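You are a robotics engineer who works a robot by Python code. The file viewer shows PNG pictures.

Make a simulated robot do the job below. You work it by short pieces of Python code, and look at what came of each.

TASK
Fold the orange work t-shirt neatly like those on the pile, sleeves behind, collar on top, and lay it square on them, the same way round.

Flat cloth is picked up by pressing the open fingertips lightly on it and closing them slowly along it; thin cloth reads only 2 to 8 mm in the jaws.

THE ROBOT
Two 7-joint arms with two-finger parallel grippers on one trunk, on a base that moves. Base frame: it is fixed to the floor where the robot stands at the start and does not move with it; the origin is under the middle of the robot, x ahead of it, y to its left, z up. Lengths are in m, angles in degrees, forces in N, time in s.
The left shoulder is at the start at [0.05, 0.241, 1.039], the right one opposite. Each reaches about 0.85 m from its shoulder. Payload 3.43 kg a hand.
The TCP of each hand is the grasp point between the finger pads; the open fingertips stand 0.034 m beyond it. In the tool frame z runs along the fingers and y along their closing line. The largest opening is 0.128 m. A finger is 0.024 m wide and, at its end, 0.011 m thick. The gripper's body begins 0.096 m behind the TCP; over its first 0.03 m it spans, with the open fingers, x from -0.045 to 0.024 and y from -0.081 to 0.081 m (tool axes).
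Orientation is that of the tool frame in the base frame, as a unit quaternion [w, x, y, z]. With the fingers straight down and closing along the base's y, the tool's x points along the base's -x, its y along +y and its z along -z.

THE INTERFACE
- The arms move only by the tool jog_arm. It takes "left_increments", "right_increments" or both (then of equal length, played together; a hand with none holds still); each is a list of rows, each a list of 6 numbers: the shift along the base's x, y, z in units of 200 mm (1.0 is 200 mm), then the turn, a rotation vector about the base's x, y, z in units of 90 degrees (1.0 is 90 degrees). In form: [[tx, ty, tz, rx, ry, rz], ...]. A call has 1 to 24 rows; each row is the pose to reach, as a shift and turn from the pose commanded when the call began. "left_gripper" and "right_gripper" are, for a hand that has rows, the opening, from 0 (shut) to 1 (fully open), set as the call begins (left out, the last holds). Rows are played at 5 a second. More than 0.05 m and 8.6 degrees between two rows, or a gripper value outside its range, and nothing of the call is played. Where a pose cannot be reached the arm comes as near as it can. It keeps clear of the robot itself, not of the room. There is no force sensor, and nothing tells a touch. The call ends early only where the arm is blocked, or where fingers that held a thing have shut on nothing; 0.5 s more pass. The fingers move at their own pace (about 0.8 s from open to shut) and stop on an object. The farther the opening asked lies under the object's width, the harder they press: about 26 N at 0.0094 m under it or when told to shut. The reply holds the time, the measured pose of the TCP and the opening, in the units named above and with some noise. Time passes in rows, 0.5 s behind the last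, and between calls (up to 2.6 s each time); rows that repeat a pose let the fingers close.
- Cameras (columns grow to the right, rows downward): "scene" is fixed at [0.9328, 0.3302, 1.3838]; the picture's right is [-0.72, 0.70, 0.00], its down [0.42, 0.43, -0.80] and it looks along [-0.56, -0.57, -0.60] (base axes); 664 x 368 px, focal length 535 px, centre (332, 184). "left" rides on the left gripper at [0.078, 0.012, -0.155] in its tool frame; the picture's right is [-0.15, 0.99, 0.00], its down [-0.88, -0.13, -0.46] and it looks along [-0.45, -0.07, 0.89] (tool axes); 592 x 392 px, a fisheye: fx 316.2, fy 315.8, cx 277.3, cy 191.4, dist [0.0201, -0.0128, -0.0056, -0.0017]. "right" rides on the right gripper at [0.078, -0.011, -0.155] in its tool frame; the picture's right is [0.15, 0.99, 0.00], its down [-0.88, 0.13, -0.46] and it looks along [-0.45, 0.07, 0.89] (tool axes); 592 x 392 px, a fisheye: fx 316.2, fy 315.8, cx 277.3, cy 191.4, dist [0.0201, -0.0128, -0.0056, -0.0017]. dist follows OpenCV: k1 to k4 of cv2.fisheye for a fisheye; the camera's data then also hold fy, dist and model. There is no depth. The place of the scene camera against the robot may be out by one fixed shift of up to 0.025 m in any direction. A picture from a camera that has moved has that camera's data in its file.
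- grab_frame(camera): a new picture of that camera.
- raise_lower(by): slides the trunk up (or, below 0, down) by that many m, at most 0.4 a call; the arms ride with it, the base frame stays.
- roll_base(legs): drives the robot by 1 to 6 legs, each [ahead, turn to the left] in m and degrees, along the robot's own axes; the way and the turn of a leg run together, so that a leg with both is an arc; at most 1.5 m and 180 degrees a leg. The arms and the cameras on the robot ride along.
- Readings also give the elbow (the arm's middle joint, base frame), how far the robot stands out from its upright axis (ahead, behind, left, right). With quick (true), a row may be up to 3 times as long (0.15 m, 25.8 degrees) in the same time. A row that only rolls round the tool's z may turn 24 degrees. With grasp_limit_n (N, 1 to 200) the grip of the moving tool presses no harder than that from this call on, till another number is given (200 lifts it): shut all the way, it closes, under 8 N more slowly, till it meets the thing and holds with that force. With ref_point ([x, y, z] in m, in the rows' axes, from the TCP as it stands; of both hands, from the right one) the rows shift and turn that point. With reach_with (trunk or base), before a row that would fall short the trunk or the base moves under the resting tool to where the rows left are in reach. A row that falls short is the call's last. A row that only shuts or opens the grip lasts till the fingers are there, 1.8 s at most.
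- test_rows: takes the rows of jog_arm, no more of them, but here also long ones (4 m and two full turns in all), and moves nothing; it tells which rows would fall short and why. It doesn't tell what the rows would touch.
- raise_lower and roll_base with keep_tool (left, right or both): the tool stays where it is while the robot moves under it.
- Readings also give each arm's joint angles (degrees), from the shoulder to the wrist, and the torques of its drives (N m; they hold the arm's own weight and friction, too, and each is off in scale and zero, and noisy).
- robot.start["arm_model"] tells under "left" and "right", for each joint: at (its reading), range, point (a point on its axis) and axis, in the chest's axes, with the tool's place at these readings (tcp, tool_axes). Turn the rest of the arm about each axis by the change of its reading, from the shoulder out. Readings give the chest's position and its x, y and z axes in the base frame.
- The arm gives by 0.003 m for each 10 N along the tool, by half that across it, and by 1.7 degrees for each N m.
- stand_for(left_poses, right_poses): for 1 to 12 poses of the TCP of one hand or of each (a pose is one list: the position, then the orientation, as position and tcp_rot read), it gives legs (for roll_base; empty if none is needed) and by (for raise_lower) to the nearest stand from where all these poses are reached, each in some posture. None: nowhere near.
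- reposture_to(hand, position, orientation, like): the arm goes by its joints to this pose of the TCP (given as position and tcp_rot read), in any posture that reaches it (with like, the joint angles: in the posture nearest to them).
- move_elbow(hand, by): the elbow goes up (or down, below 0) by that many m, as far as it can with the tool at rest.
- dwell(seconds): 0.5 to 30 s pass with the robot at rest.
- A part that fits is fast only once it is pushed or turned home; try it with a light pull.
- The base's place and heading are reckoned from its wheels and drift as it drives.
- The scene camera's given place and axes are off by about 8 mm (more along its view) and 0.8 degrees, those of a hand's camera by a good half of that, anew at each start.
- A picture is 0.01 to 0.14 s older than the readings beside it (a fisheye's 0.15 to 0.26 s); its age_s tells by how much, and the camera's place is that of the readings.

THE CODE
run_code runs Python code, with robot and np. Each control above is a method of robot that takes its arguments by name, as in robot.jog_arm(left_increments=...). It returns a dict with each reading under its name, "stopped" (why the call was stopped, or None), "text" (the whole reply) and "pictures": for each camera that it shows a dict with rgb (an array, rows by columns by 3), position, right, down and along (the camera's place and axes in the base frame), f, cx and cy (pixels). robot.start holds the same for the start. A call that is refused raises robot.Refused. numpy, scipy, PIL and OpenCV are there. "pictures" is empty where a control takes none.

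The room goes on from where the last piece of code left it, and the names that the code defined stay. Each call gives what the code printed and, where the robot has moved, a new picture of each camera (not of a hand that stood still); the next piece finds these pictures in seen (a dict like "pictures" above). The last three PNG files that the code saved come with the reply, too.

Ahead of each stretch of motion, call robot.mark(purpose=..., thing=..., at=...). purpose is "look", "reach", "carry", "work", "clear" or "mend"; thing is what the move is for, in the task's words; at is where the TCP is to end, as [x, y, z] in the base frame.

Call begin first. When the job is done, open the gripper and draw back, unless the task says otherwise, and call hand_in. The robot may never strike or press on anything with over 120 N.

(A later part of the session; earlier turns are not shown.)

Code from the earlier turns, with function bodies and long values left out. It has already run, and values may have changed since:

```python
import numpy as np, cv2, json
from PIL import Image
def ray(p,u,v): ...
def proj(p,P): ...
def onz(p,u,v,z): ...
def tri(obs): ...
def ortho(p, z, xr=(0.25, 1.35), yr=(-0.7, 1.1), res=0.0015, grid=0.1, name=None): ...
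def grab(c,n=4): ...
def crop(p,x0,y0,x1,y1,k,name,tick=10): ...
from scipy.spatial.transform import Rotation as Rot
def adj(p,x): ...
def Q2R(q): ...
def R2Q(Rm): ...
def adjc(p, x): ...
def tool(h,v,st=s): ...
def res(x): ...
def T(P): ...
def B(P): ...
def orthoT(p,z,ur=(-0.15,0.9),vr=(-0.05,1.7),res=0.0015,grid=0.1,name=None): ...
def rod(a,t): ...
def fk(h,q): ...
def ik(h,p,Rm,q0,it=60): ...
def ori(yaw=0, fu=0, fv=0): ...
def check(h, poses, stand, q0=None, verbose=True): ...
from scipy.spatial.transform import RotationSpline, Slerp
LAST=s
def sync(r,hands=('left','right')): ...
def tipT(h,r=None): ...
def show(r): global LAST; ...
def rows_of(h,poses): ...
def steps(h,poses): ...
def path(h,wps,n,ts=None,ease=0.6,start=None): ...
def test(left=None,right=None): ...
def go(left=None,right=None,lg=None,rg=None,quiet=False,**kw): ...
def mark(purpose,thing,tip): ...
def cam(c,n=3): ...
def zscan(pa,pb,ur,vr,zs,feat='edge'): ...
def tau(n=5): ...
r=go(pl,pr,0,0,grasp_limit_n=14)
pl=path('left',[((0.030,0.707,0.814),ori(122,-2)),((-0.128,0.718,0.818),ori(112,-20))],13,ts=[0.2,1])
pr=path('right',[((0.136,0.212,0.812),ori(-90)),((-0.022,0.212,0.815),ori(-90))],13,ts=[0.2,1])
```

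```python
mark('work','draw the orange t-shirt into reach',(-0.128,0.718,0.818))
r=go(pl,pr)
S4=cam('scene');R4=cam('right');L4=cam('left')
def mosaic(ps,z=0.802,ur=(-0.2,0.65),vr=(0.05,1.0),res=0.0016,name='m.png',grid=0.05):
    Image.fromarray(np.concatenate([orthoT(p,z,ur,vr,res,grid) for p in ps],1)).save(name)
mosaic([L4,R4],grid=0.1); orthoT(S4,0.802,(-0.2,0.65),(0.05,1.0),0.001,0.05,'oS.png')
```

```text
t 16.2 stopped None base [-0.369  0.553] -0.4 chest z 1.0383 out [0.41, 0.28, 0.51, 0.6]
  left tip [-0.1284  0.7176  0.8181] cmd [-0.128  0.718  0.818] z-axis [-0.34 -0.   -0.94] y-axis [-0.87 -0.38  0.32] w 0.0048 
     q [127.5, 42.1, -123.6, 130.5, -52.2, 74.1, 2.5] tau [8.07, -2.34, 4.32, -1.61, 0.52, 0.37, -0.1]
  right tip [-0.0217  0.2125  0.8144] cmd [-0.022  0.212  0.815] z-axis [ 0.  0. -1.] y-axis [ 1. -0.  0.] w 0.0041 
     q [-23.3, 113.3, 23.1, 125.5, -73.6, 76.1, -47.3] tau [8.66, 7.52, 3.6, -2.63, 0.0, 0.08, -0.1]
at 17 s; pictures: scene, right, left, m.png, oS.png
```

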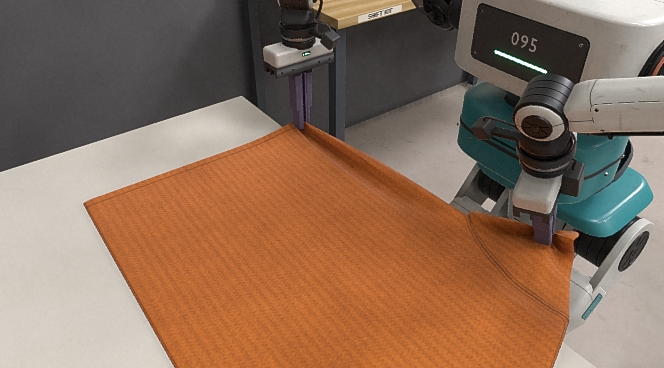

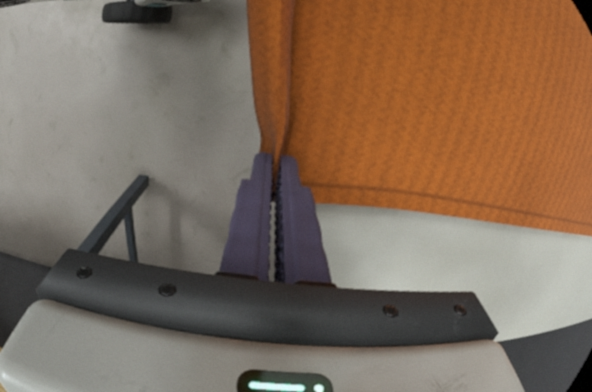

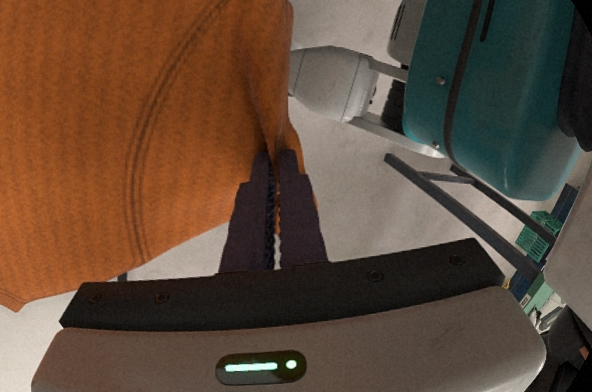

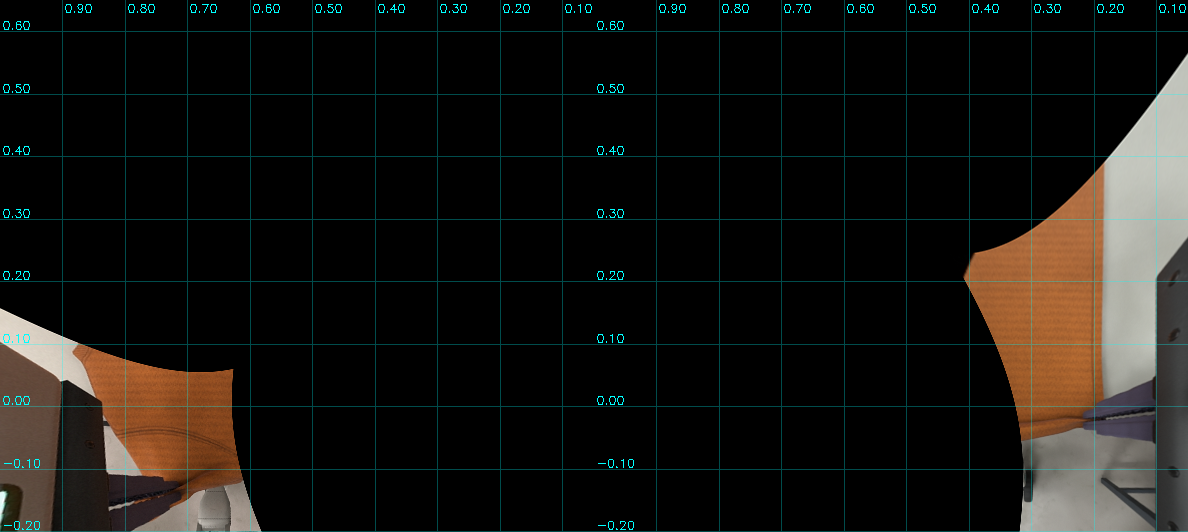

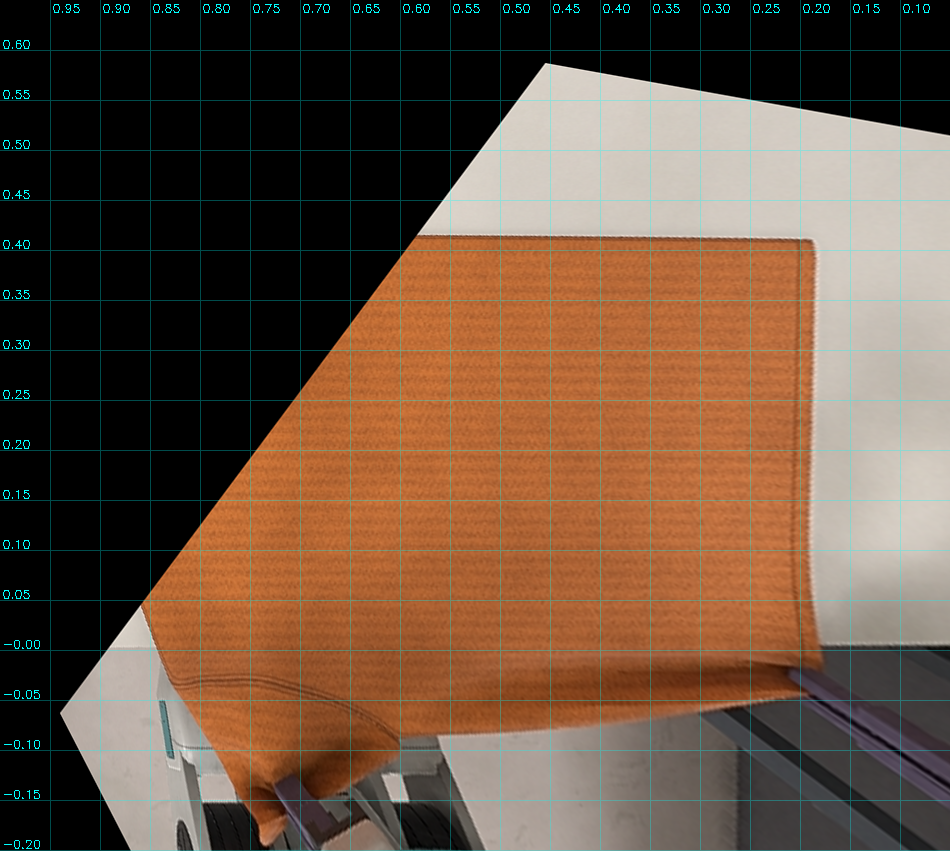

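```python
def arc(uc,r0,r1,v0,v1,z0,z1,hk,n,o0,o1,ease=0.5):
    out=[]; sl=Slerp([0,1],Rot.from_matrix(np.array([o0,o1])))
    for i in range(1,n+1):
        t=i/n; t=t-ease*np.sin(2*np.pi*t)/(2*np.pi); a=np.pi*t; r_=r0+(r1-r0)*t
        out.append((np.array([uc-r_*np.cos(a),v0+(v1-v0)*t,z0+(z1-z0)*t+hk*np.sin(a)]),sl(t).as_matrix()))
    return out
for tl,tr in((-12,-32),(-8,-25)):
    pl=arc(0.022,0.150,0.147,0.718,0.716,0.818,0.814,0.115,20,ori(112,-20),ori(64,tl))
    pr=arc(0.022,0.044,0.040,0.212,0.212,0.815,0.814,0.020,20,ori(-90),ori(-90,tr))
    test(pl,pr)
st=(-0.369,0.553,-0.3,1.039)
check('left',pl[::4]+pl[-1:],st,np.radians(LAST['left_joint angles']));check('right',pr[::4]+pr[-1:],st,np.radians(LAST['right_joint angles']))
```

```text
left steps (np.float64(0.0343), np.float64(3.6))
right steps (np.float64(0.0112), np.float64(2.4))
every row is in reach
left steps (np.float64(0.0341), np.float64(3.7))
right steps (np.float64(0.0109), np.float64(1.9))
every row is in reach
l [-0.127  0.718  0.827] err 0.000 0.0 [ 113.   47. -106.  130.  -58.   85.    9.] elb [0.26 0.46 0.08] wr [0.33 0.17 0.04]
l [-0.107  0.718  0.876] err 0.000 0.0 [ 119.   46. -102.  125.  -51.   91.   -0.] elb [0.25 0.45 0.11] wr [0.35 0.16 0.09]
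l [-0.013  0.717  0.928] err 0.000 0.0 [ 126.   37. -108.  103.  -49.   97.  -27.] elb [0.26 0.41 0.15] wr [0.43 0.16 0.15]
l [0.114 0.717 0.905] err 0.000 0.0 [ 118.   26. -111.   75.  -57.   98.  -57.] elb [0.31 0.36 0.13] wr [0.54 0.16 0.13]
l [0.164 0.716 0.845] err 0.000 0.0 [ 108.   22. -108.   65.  -65.   94.  -72.] elb [0.33 0.34 0.08] wr [0.57 0.16 0.07]
l [0.169 0.716 0.814] err 0.000 0.0 [ 103.   23. -106.   67.  -69.   91.  -75.] elb [0.34 0.35 0.06] wr [0.57 0.17 0.04]
r [-0.022  0.212  0.817] err 0.000 0.0 [-21. 117.  19. 124. -70.  73. -50.] elb [ 0.12 -0.51  0.13] wr [ 0.35 -0.34  0.05]
r [-0.015  0.212  0.825] err 0.000 0.0 [-25. 122.  22. 119. -65.  74. -53.] elb [ 0.14 -0.5   0.15] wr [ 0.38 -0.34  0.06]
r [0.012 0.212 0.834] err 0.000 0.0 [-36. 129.  29. 106. -57.  79. -59.] elb [ 0.18 -0.48  0.15] wr [ 0.43 -0.34  0.06]
r [0.048 0.212 0.83 ] err 0.000 0.0 [-48. 137.  34.  89. -51.  86. -67.] elb [ 0.24 -0.44  0.14] wr [ 0.5  -0.34  0.05]
r [0.061 0.212 0.819] err 0.000 0.0 [-55. 142.  36.  79. -48.  90. -71.] elb [ 0.27 -0.42  0.13] wr [ 0.54 -0.34  0.03]
r [0.062 0.212 0.814] err 0.000 0.0 [-58. 143.  36.  76. -47.  92. -72.] elb [ 0.28 -0.42  0.12] wr [ 0.55 -0.34  0.02]
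at 17 s; pictures: scene
```

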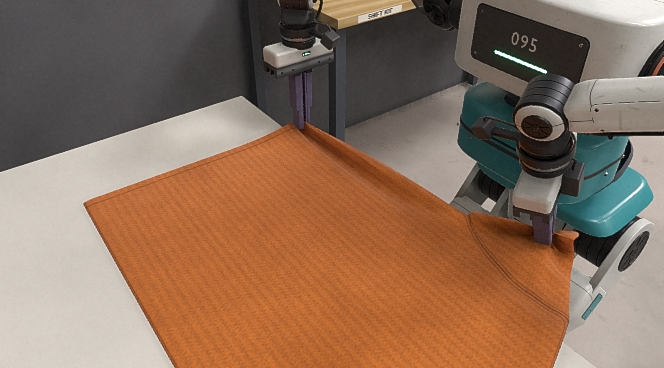

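```python
pl=arc(0.022,0.150,0.148,0.718,0.716,0.818,0.816,0.125,20,ori(112,-20),ori(64,-20))
pr=arc(0.022,0.044,0.042,0.212,0.211,0.815,0.817,0.028,20,ori(-90),ori(-90,-42))
t=robot.test_rows(left_increments=rows_of('left',pl),right_increments=rows_of('right',pr))['text']; print(t)
if t.startswith('every'):
    mark('work','fold the near side of the orange t-shirt',(0.17,0.716,0.816))
    r=go(pl,pr)
    S5=cam('scene'); orthoT(S5,0.806,(-0.1,0.5),(0.1,1.0),0.001,0.05,'oS.png')
```

```text
right hand would fall short: row 16, 17, 18, 19, 20 (row 16: joint 1, 2 at its end (1 is at the shoulder); short by 0.005 m and 1.0 degrees; another posture of the arm reaches the last pose; with reach_with the robot looks for a place from which the rows are in reach)
at 17 s; pictures: scene
```

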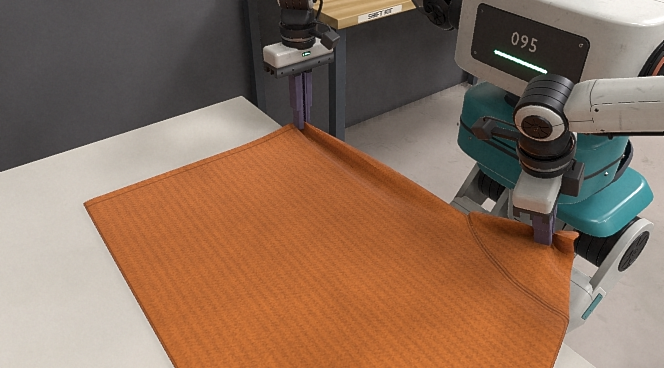

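```python
pr=arc(0.022,0.044,0.042,0.212,0.211,0.815,0.816,0.028,20,ori(-90),ori(-90,-32))
t=robot.test_rows(left_increments=rows_of('left',pl),right_increments=rows_of('right',pr))['text']; print(t)
if t.startswith('every'):
    mark('work','fold the near side of the orange t-shirt',(0.17,0.716,0.816))
    r=go(pl,pr)
    S5=cam('scene'); orthoT(S5,0.806,(-0.1,0.5),(0.1,1.0),0.001,0.05,'oS.png')
```

```text
every row is in reach
t 21.3 stopped None base [-0.369  0.553] -0.4 chest z 1.0391 out [0.68, 0.28, 0.36, 0.47]
  left tip [0.1702 0.7159 0.8158] cmd [0.17  0.716 0.816] z-axis [-0.34  0.   -0.94] y-axis [-0.84  0.44  0.31] w 0.0048 
     q [100.5, 11.5, -112.1, 41.3, -59.1, 102.9, -88.4] tau [15.7, -0.57, 3.98, -2.24, 0.06, 0.45, -0.11]
  right tip [0.0638 0.211  0.8163] cmd [0.064 0.211 0.816] z-axis [-0.52  0.   -0.85] y-axis [ 0.85 -0.   -0.52] w 0.0041 
     q [-64.2, 146.5, 39.3, 66.1, -45.5, 100.0, -74.9] tau [19.47, 1.82, 2.39, -3.47, 0.0, 0.51, -0.02]
at 21 s; pictures: scene, right, left, oS.png
```

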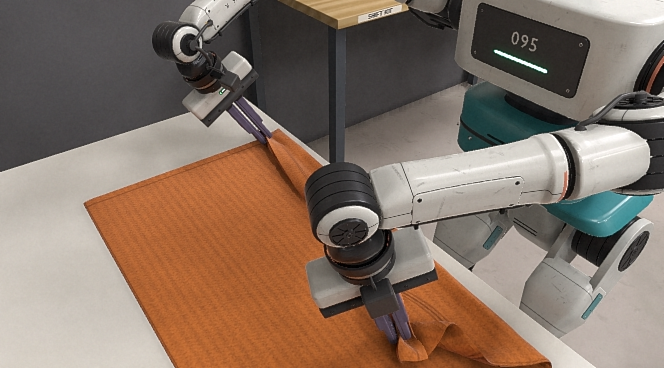

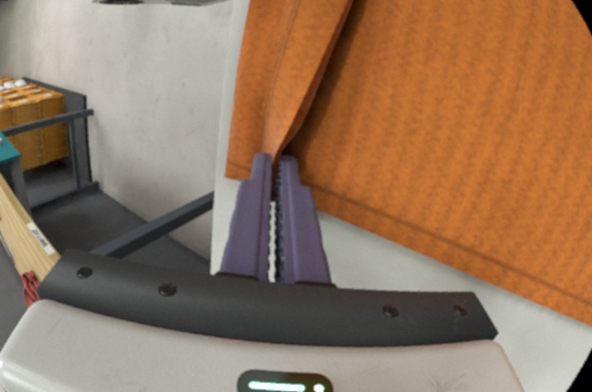

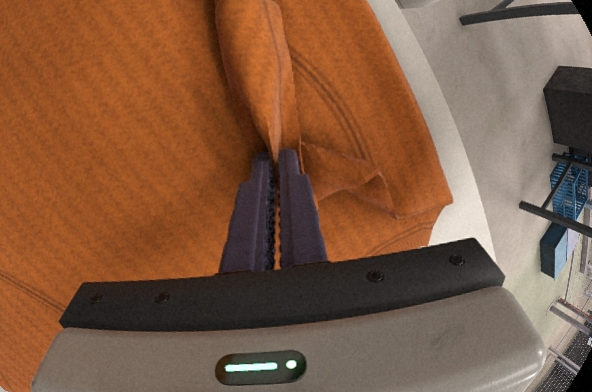

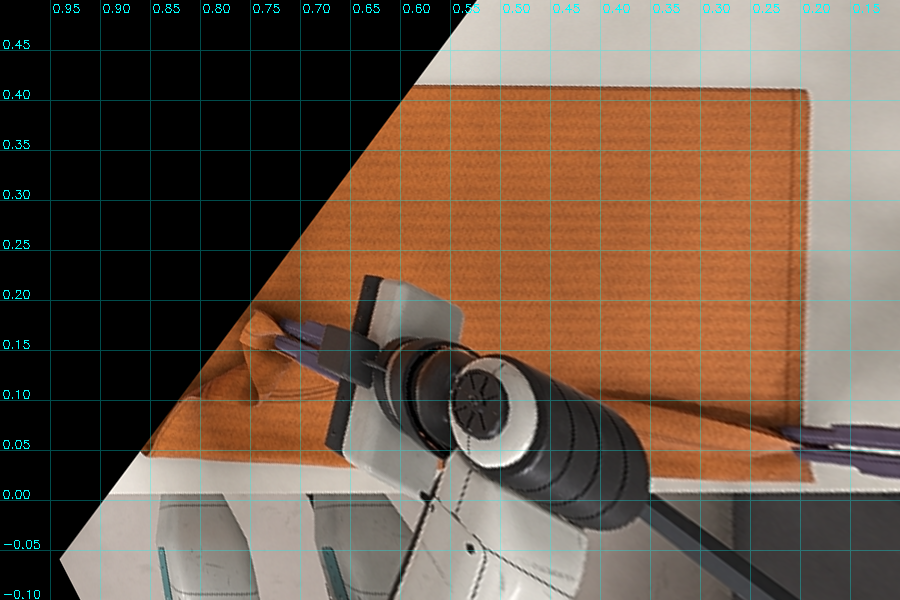

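```python
L5=cam('left');R5=cam('right')
crop(L5,200,0,500,300,3,'a.png');crop(S5,240,110,560,368,4,'b.png')
print('crease',[T(onz(L5,*uv,0.806)).round(3) for uv in[(453,203),(410,90),(368,0)]],'edge',[T(onz(L5,*uv,0.8)).round(3) for uv in[(395,0),(470,160)]])
print('crease',[T(onz(R5,*uv,0.806)).round(3) for uv in[(226,177),(236,90),(249,0)]],'edge',[T(onz(R5,*uv,0.8)).round(3) for uv in[(234,0),(213,200)]])
```

```text
crease [array([0.049, 0.862, 0.806]), array([0.042, 0.739, 0.806]), array([0.034, 0.66 , 0.806])] edge [array([0.004, 0.671, 0.8  ]), array([0.003, 0.844, 0.8  ])]
crease [array([0.015, 0.185, 0.806]), array([0.017, 0.254, 0.806]), array([0.018, 0.318, 0.806])] edge [array([0.   , 0.319, 0.8  ]), array([-0.002,  0.155,  0.8  ])]
at 21 s; pictures: a.png, b.png
```

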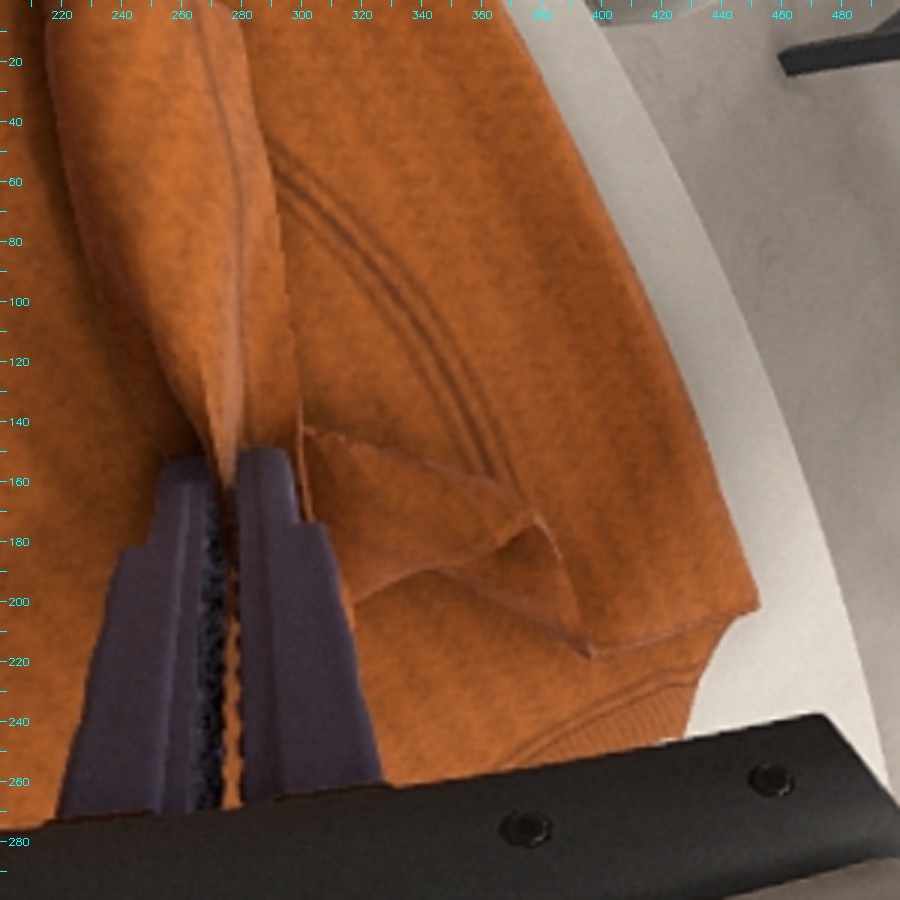

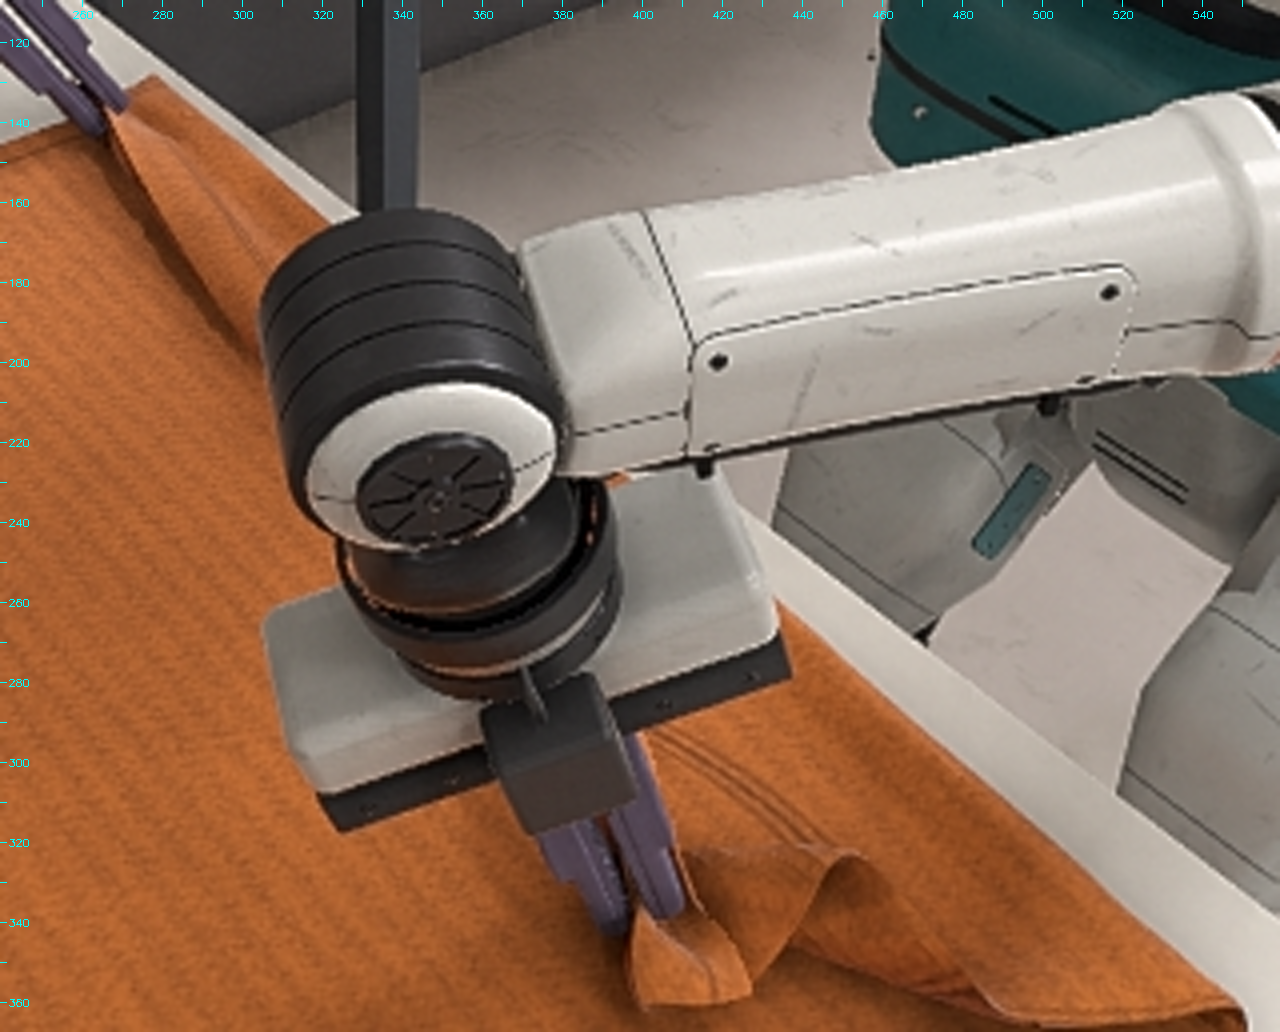

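```python
pl=path('left',[((0.184,0.711,0.824),ori(62,-16)),((0.198,0.706,0.816),ori(60,-13))],6)
pr=path('right',[((0.083,0.211,0.817),ori(-90,-26)),((0.102,0.211,0.815),ori(-90,-20))],6)
t=robot.test_rows(left_increments=rows_of('left',pl),right_increments=rows_of('right',pr))['text']; print(t)
if t.startswith('every'):
    r=go(pl,pr)
    S5=cam('scene');L5=cam('left');R5=cam('right'); mosaic([L5,R5],0.806,(-0.05,0.45),(0.1,0.95),0.0013)
```

```text
every row is in reach
t 23.0 stopped None base [-0.369  0.553] -0.4 chest z 1.0391 out [0.68, 0.28, 0.35, 0.48]
  left tip [0.1979 0.7061 0.8162] cmd [0.198 0.706 0.816] z-axis [-0.23  0.   -0.97] y-axis [-0.84  0.5   0.2 ] w 0.0048 
     q [101.5, 11.1, -111.4, 42.5, -62.1, 97.3, -91.3] tau [16.19, -0.08, 4.28, -1.93, 0.04, 0.13, -0.06]
  right tip [0.102  0.2112 0.8148] cmd [0.102 0.211 0.815] z-axis [-0.34  0.   -0.94] y-axis [ 0.94 -0.   -0.34] w 0.0041 
     q [-60.7, 144.6, 39.7, 69.6, -48.9, 90.7, -73.5] tau [19.07, 2.14, 2.84, -3.91, 0.04, 0.29, -0.13]
at 23 s; pictures: scene, right, left, m.png
```

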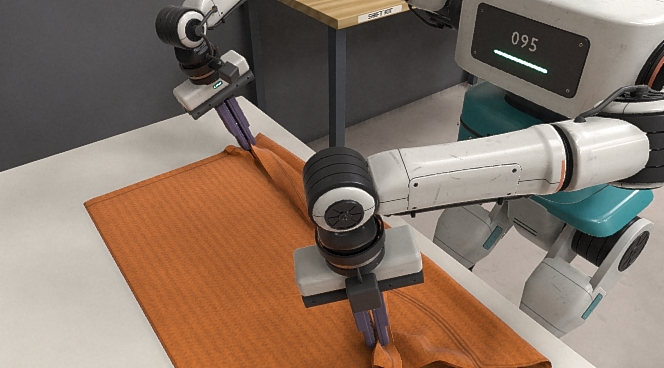

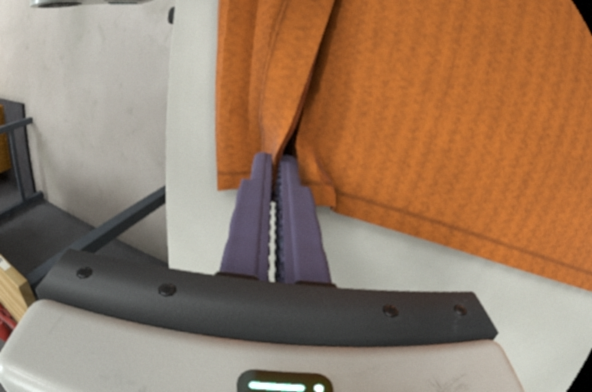

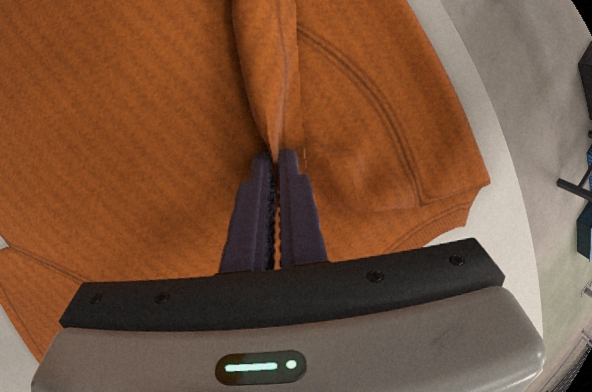

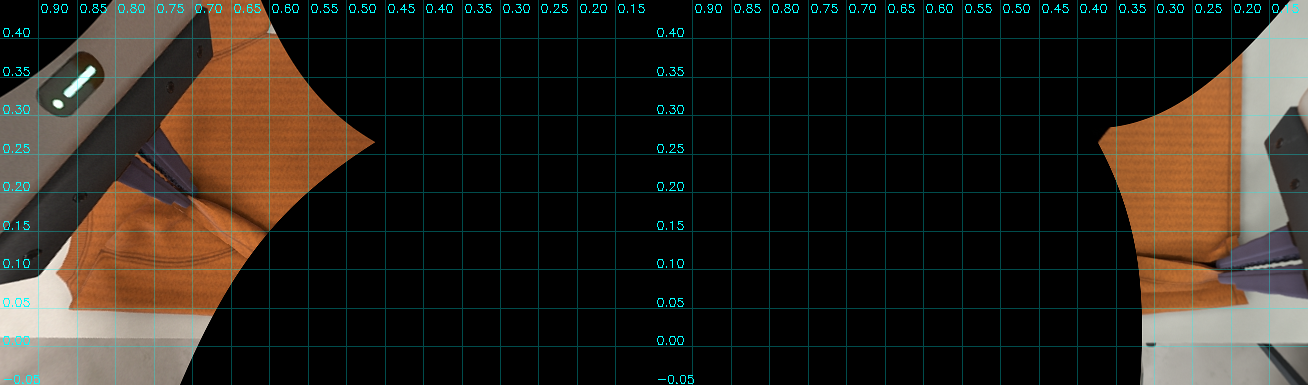

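```python
crop(R5,190,40,400,250,5,'a.png');crop(S5,190,100,340,240,7,'b.png')
print('crease',[T(onz(R5,*uv,0.806)).round(3) for uv in[(217,189),(216,90),(219,0)]],'buckle',T(onz(R5,333,205,0.81)).round(3))
print('far hem',T(onz(S5,83,202,0.802)).round(3),T(onz(S4,83,202,0.802)).round(3))
```

```text
crease [array([0.055, 0.179, 0.806]), array([0.048, 0.254, 0.806]), array([0.042, 0.316, 0.806])] buckle [0.144 0.196 0.81 ]
far hem [0.409 0.186 0.802] [0.409 0.186 0.802]
at 23 s; pictures: a.png, b.png
```

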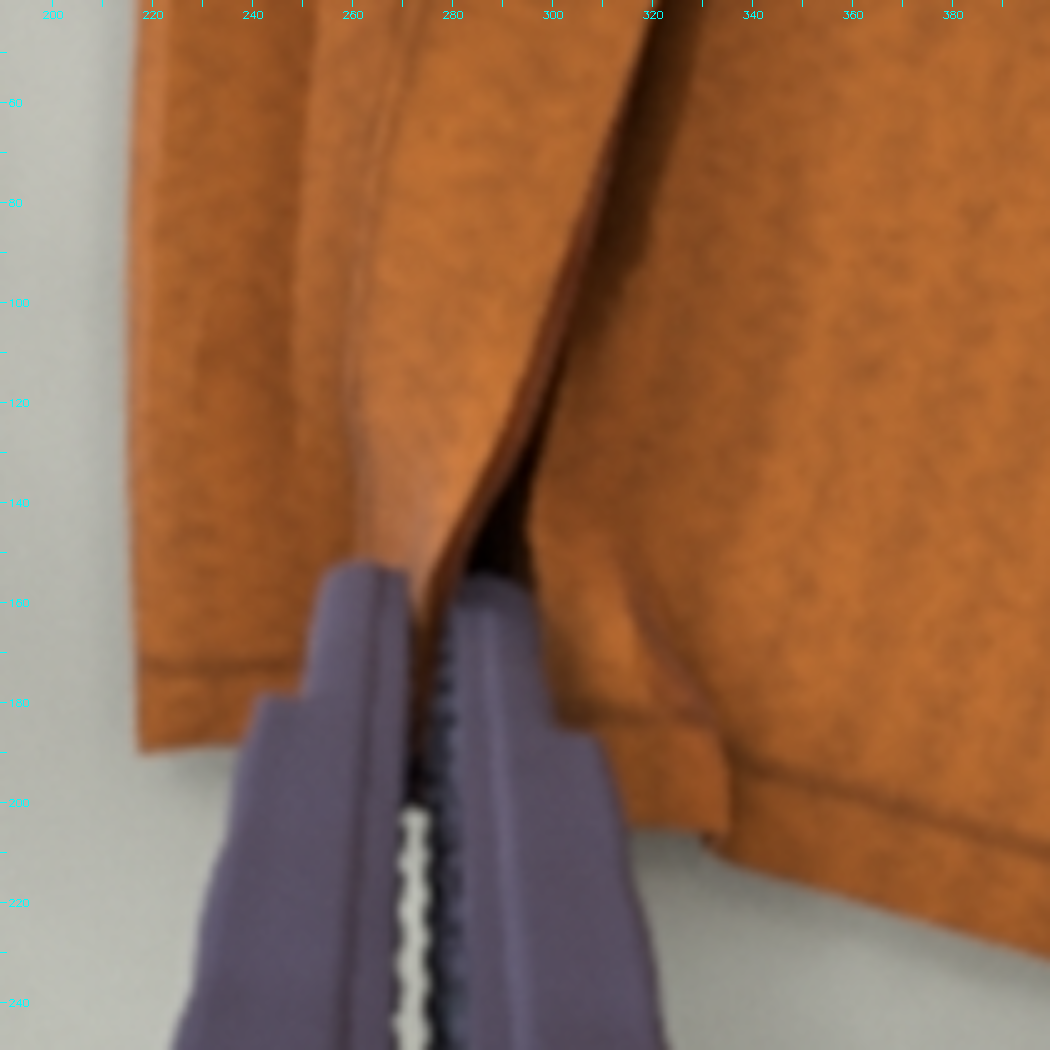

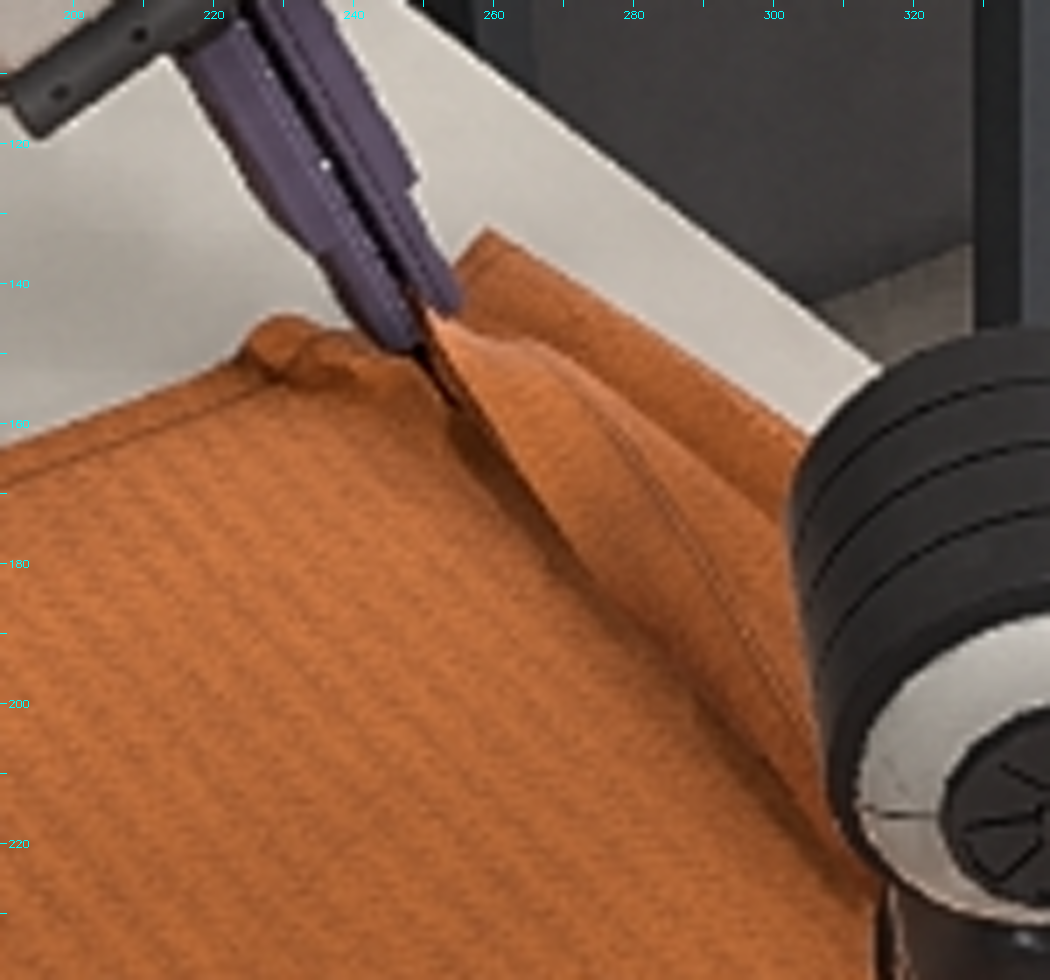

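```python
ts=[0.17,0.42,0.60,0.78,1]
pl=path('left',[((0.192,0.706,0.845),ori(61,-12)),((0.170,0.708,0.893),ori(64,-10)),((0.170,0.708,0.900),ori(64,-10)),((0.188,0.707,0.872),ori(62,-11)),((0.207,0.706,0.817),ori(60,-12))],20,ts=ts,ease=0.3)
pr=path('right',[((0.060,0.212,0.846),ori(-90,-12)),((-0.016,0.213,0.833),ori(-90,5)),((0.030,0.213,0.868),ori(-90,-6)),((0.078,0.213,0.857),ori(-90,-15)),((0.103,0.213,0.819),ori(-90,-22))],20,ts=ts,ease=0.3)
t=robot.test_rows(left_increments=rows_of('left',pl),right_increments=rows_of('right',pr))['text']; print(t,steps('right',pr))
if t.startswith('every'):
    mark('mend','near fold of the orange t-shirt',(0.103,0.213,0.819))
    r=go(pl,pr)
    S5=cam('scene');L5=cam('left');R5=cam('right'); mosaic([L5,R5],0.806,(-0.05,0.45),(0.1,0.95),0.0013)
```

```text
every row is in reach (np.float64(0.0291), np.float64(4.1))
t 27.5 stopped None base [-0.369  0.553] -0.4 chest z 1.0385 out [0.68, 0.28, 0.35, 0.47]
  left tip [0.2066 0.7054 0.8171] cmd [0.207 0.706 0.817] z-axis [-0.2   0.   -0.98] y-axis [-0.85  0.5   0.18] w 0.0048 
     q [101.5, 10.1, -111.5, 40.4, -62.5, 96.9, -92.3] tau [16.57, 0.23, 3.41, -1.92, -0.03, 0.15, -0.05]
  right tip [0.103  0.2132 0.819 ] cmd [0.103 0.213 0.819] z-axis [-0.37  0.   -0.93] y-axis [ 0.93  0.   -0.37] w 0.0037 
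     q [-61.3, 146.6, 38.8, 66.6, -46.8, 92.7, -75.0] tau [19.66, 2.03, 2.7, -3.69, -0.02, 0.35, -0.04]
at 28 s; pictures: scene, right, left, m.png
```

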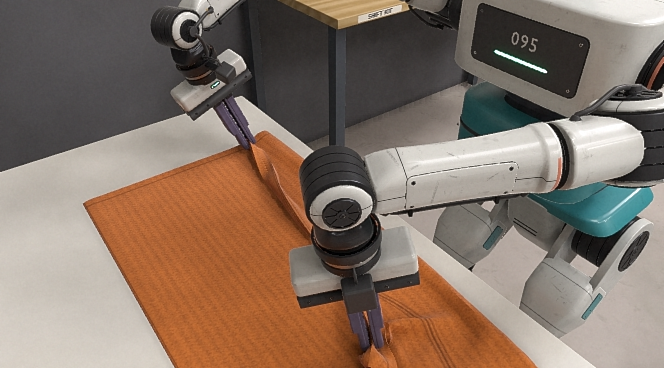

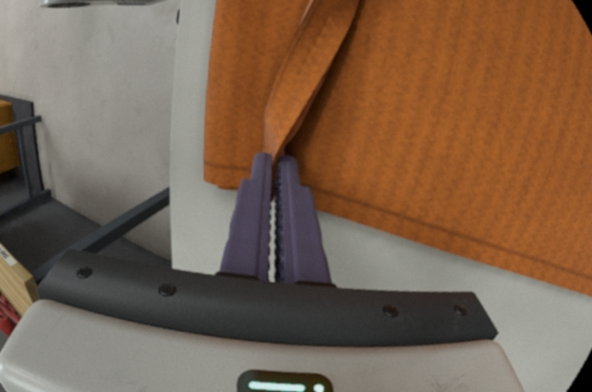

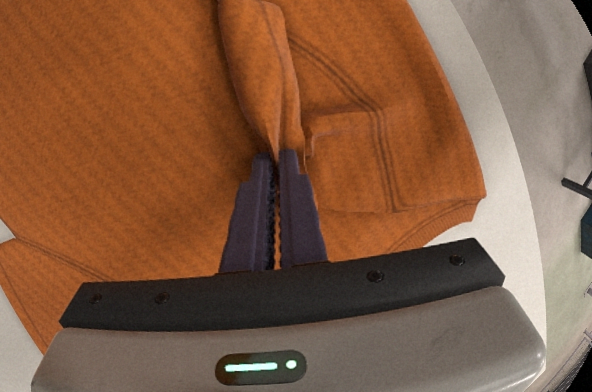

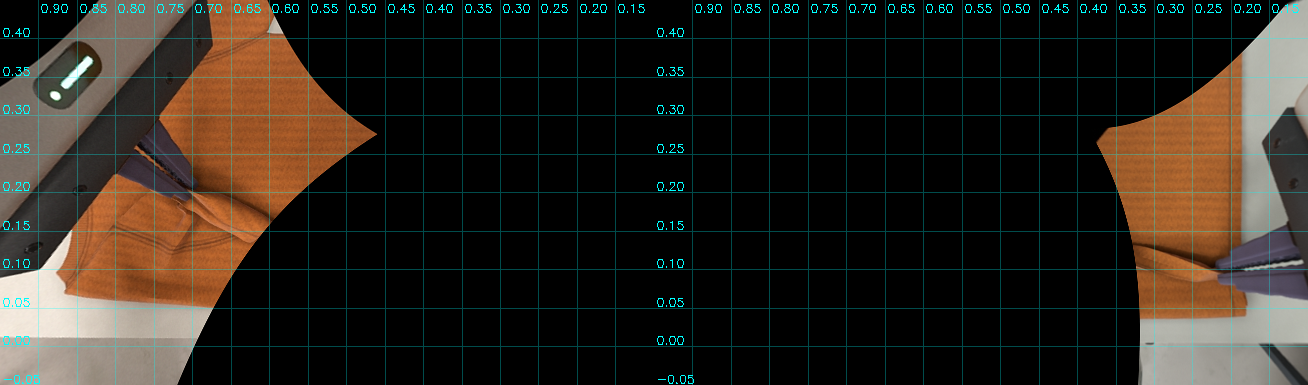

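```python
def arc2(uc,r0,r1,a0,a1,v0,v1,z0,z1,kz,n,o0,o1,ease=0.5):
    # angle 0 = near side, 180 = far side; kz flattens the arc
    out=[]; sl=Slerp([0,1],Rot.from_matrix(np.array([o0,o1])))
    for i in range(1,n+1):
        t=i/n; t=t-ease*np.sin(2*np.pi*t)/(2*np.pi); a=np.radians(a0+(a1-a0)*t); r_=r0+(r1-r0)*t
        out.append((np.array([uc-r_*np.cos(a),v0+(v1-v0)*t,z0+(z1-z0)*t+kz*r_*np.sin(a)]),sl(t).as_matrix()))
    return out
pl=arc2(0.031,0.176,0.158,180,25,0.706,0.724,0.817,0.806,0.85,15,tipT('left')[1],ori(105,-14),0.4)
pr=arc2(0.031,0.072,0.048,180,25,0.213,0.212,0.819,0.808,0.75,15,tipT('right')[1],ori(-90,0),0.4)
print(steps('left',pl),pl[-1][0],pr[-1][0])
t=robot.test_rows(left_increments=rows_of('left',pl),right_increments=rows_of('right',pr))['text']; print(t)
if t.startswith('every'):
    r=go(pl,pr)
    S5=cam('scene');orthoT(S5,0.802,(-0.15,0.5),(0.1,1.0),0.001,0.05,'oS.png')
```

```text
(np.float64(0.0416), np.float64(4.2)) [-0.11219663  0.724       0.86275763] [-0.01250277  0.212       0.82321426]
every row is in reach
t 31.0 stopped None base [-0.369  0.553] -0.4 chest z 1.0388 out [0.42, 0.28, 0.52, 0.59]
  left tip [-0.113   0.7237  0.8621] cmd [-0.1122  0.724   0.8628] z-axis [-0.24 -0.   -0.97] y-axis [-0.94 -0.26  0.24] w 0.0048 
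     q [132.9, 45.9, -117.7, 130.8, -50.6, 80.2, -3.2] tau [8.21, -2.45, 4.05, -2.35, 0.2, 0.18, -0.06]
  right tip [-0.0122  0.2126  0.8232] cmd [-0.0125  0.212   0.8232] z-axis [-0. -0. -1.] y-axis [ 1. -0. -0.] w 0.0037 
     q [-26.4, 114.1, 27.4, 123.1, -72.4, 77.8, -48.0] tau [9.63, 7.4, 3.72, -2.84, -0.04, 0.09, -0.12]
at 32 s; pictures: scene, right, left, oS.png
```

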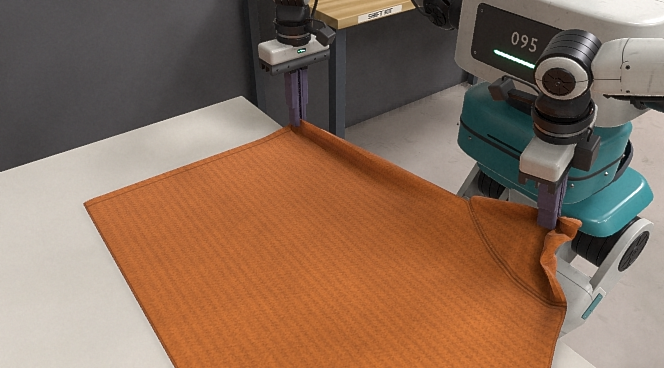

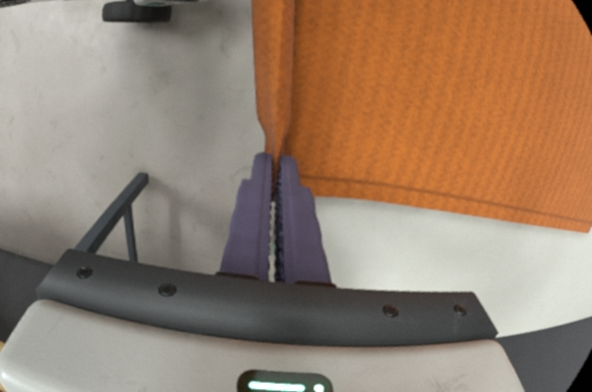

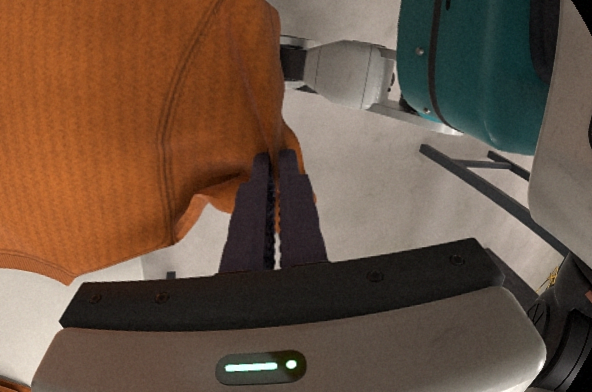

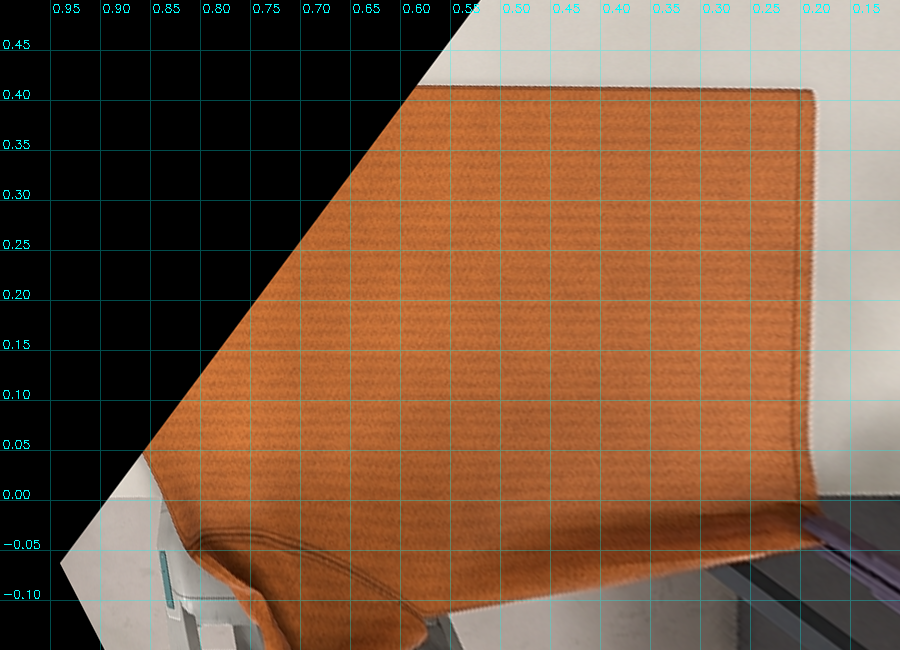

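```python
n=17
pl=arc2(0.031,0.158,0.158,25,180,0.724,0.720,0.806,0.818,0.82,n,np.eye(3),np.eye(3),0.4)
sl=Slerp([0,0.23,0.42,0.71,1],Rot.from_matrix(np.array([tipT('left')[1],ori(104,-11,15),ori(90,-10,22),ori(70,-13,15),ori(56,-14,0)])))
tt=np.arange(1,n+1)/n; tt=np.clip(tt-0.4*np.sin(2*np.pi*tt)/(2*np.pi),0,1)
pl=[(p,sl(a).as_matrix()) for (p,_),a in zip(pl,tt)]
pr=arc2(0.031,0.048,0.056,25,180,0.212,0.212,0.808,0.819,0.85,n,tipT('right')[1],ori(-90,-26),0.4)
print(steps('left',pl),pl[-1][0],pr[-1][0])
t=robot.test_rows(left_increments=rows_of('left',pl),right_increments=rows_of('right',pr))['text']; print(t)
if t.startswith('every'):
    mark('work','fold the near side of the orange t-shirt',(0.189,0.72,0.818))
    r=go(pl,pr)
    S5=cam('scene');L5=cam('left');R5=cam('right'); mosaic([L5,R5],0.806,(-0.05,0.45),(0.1,0.95),0.0013)
```

```text
(np.float64(0.035), np.float64(6.4)) [0.189 0.72  0.818] [0.087 0.212 0.819]
every row is in reach
t 35.5 stopped None base [-0.369  0.553] -0.4 chest z 1.0391 out [0.67, 0.28, 0.37, 0.47]
  left tip [0.1886 0.7197 0.8175] cmd [0.189 0.72  0.818] z-axis [-0.24  0.   -0.97] y-axis [-0.81  0.56  0.2 ] w 0.0048 
     q [102.2, 14.4, -111.1, 46.7, -62.3, 97.6, -94.3] tau [16.6, 0.48, 4.32, -1.65, 0.0, 0.21, -0.03]
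  right tip [0.0866 0.2121 0.8189] cmd [0.087 0.212 0.819] z-axis [-0.44 -0.   -0.9 ] y-axis [ 0.9  -0.   -0.44] w 0.0037 
     q [-61.9, 147.1, 38.0, 66.5, -45.7, 95.4, -75.1] tau [19.27, 2.52, 2.53, -4.02, 0.04, 0.61, -0.12]
at 36 s; pictures: scene, right, left, m.png
```

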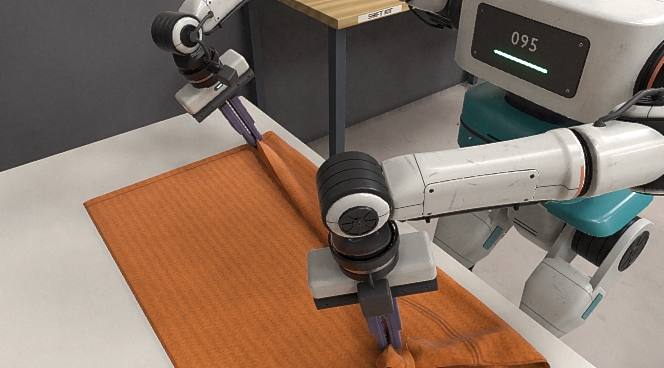

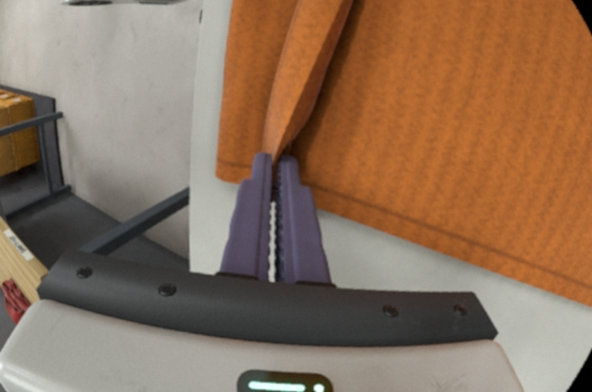

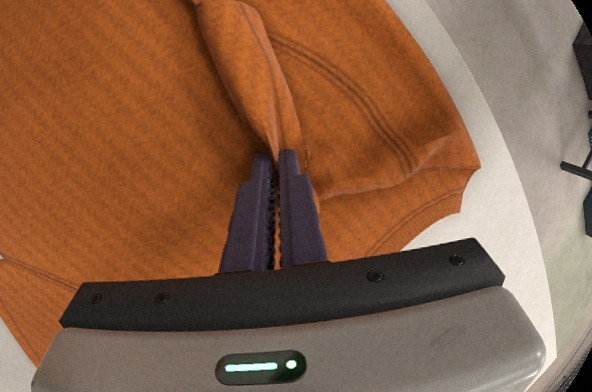

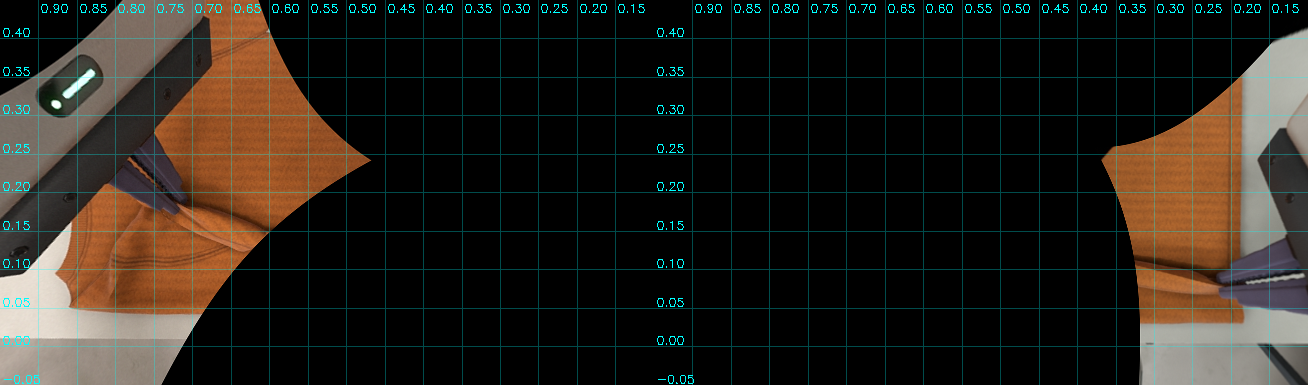

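```python
crop(L5,200,0,500,280,3,'a.png')
pl=path('left',[((0.196,0.716,0.818),ori(56,-10)),((0.245,0.688,0.814),ori(58,3)),((0.262,0.682,0.875),ori(58,10))],12,ts=[0.25,0.72,1],ease=0.3)
pr=path('right',[((0.094,0.212,0.819),ori(-90,-20)),((0.150,0.212,0.814),ori(-90,-3)),((0.165,0.212,0.875),ori(-90,5))],12,ts=[0.25,0.72,1],ease=0.3)
t=robot.test_rows(left_increments=rows_of('left',pl),right_increments=rows_of('right',pr))['text']; print(t)
if t.startswith('every'):
    mark('clear','near side of the orange t-shirt',(0.262,0.682,0.875))
    r=go(pl,pr,0.03,0.03)
    S5=cam('scene');L5=cam('left');R5=cam('right'); mosaic([L5,R5],0.806,(-0.05,0.6),(0.1,0.95),0.0013)
```

```text
every row is in reach
t 38.4 stopped None base [-0.369  0.553] -0.4 chest z 1.0399 out [0.67, 0.28, 0.38, 0.51]
  left tip [0.2617 0.6817 0.8755] cmd [0.262 0.682 0.875] z-axis [ 0.17 -0.   -0.98] y-axis [-0.83  0.53 -0.15] w 0.0296 
     q [110.3, 15.8, -109.7, 58.5, -72.5, 81.2, -82.3] tau [15.23, -0.49, 5.1, -3.03, -0.13, -0.08, -0.12]
  right tip [0.1647 0.2115 0.8752] cmd [0.165 0.212 0.875] z-axis [ 0.09 -0.   -1.  ] y-axis [1.   0.   0.09] w 0.0299 
     q [-45.7, 137.8, 38.8, 83.9, -58.6, 73.5, -66.1] tau [17.22, 3.93, 3.36, -3.85, -0.13, -0.2, -0.01]
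at 38 s; pictures: scene, right, left, a.png, m.png
```

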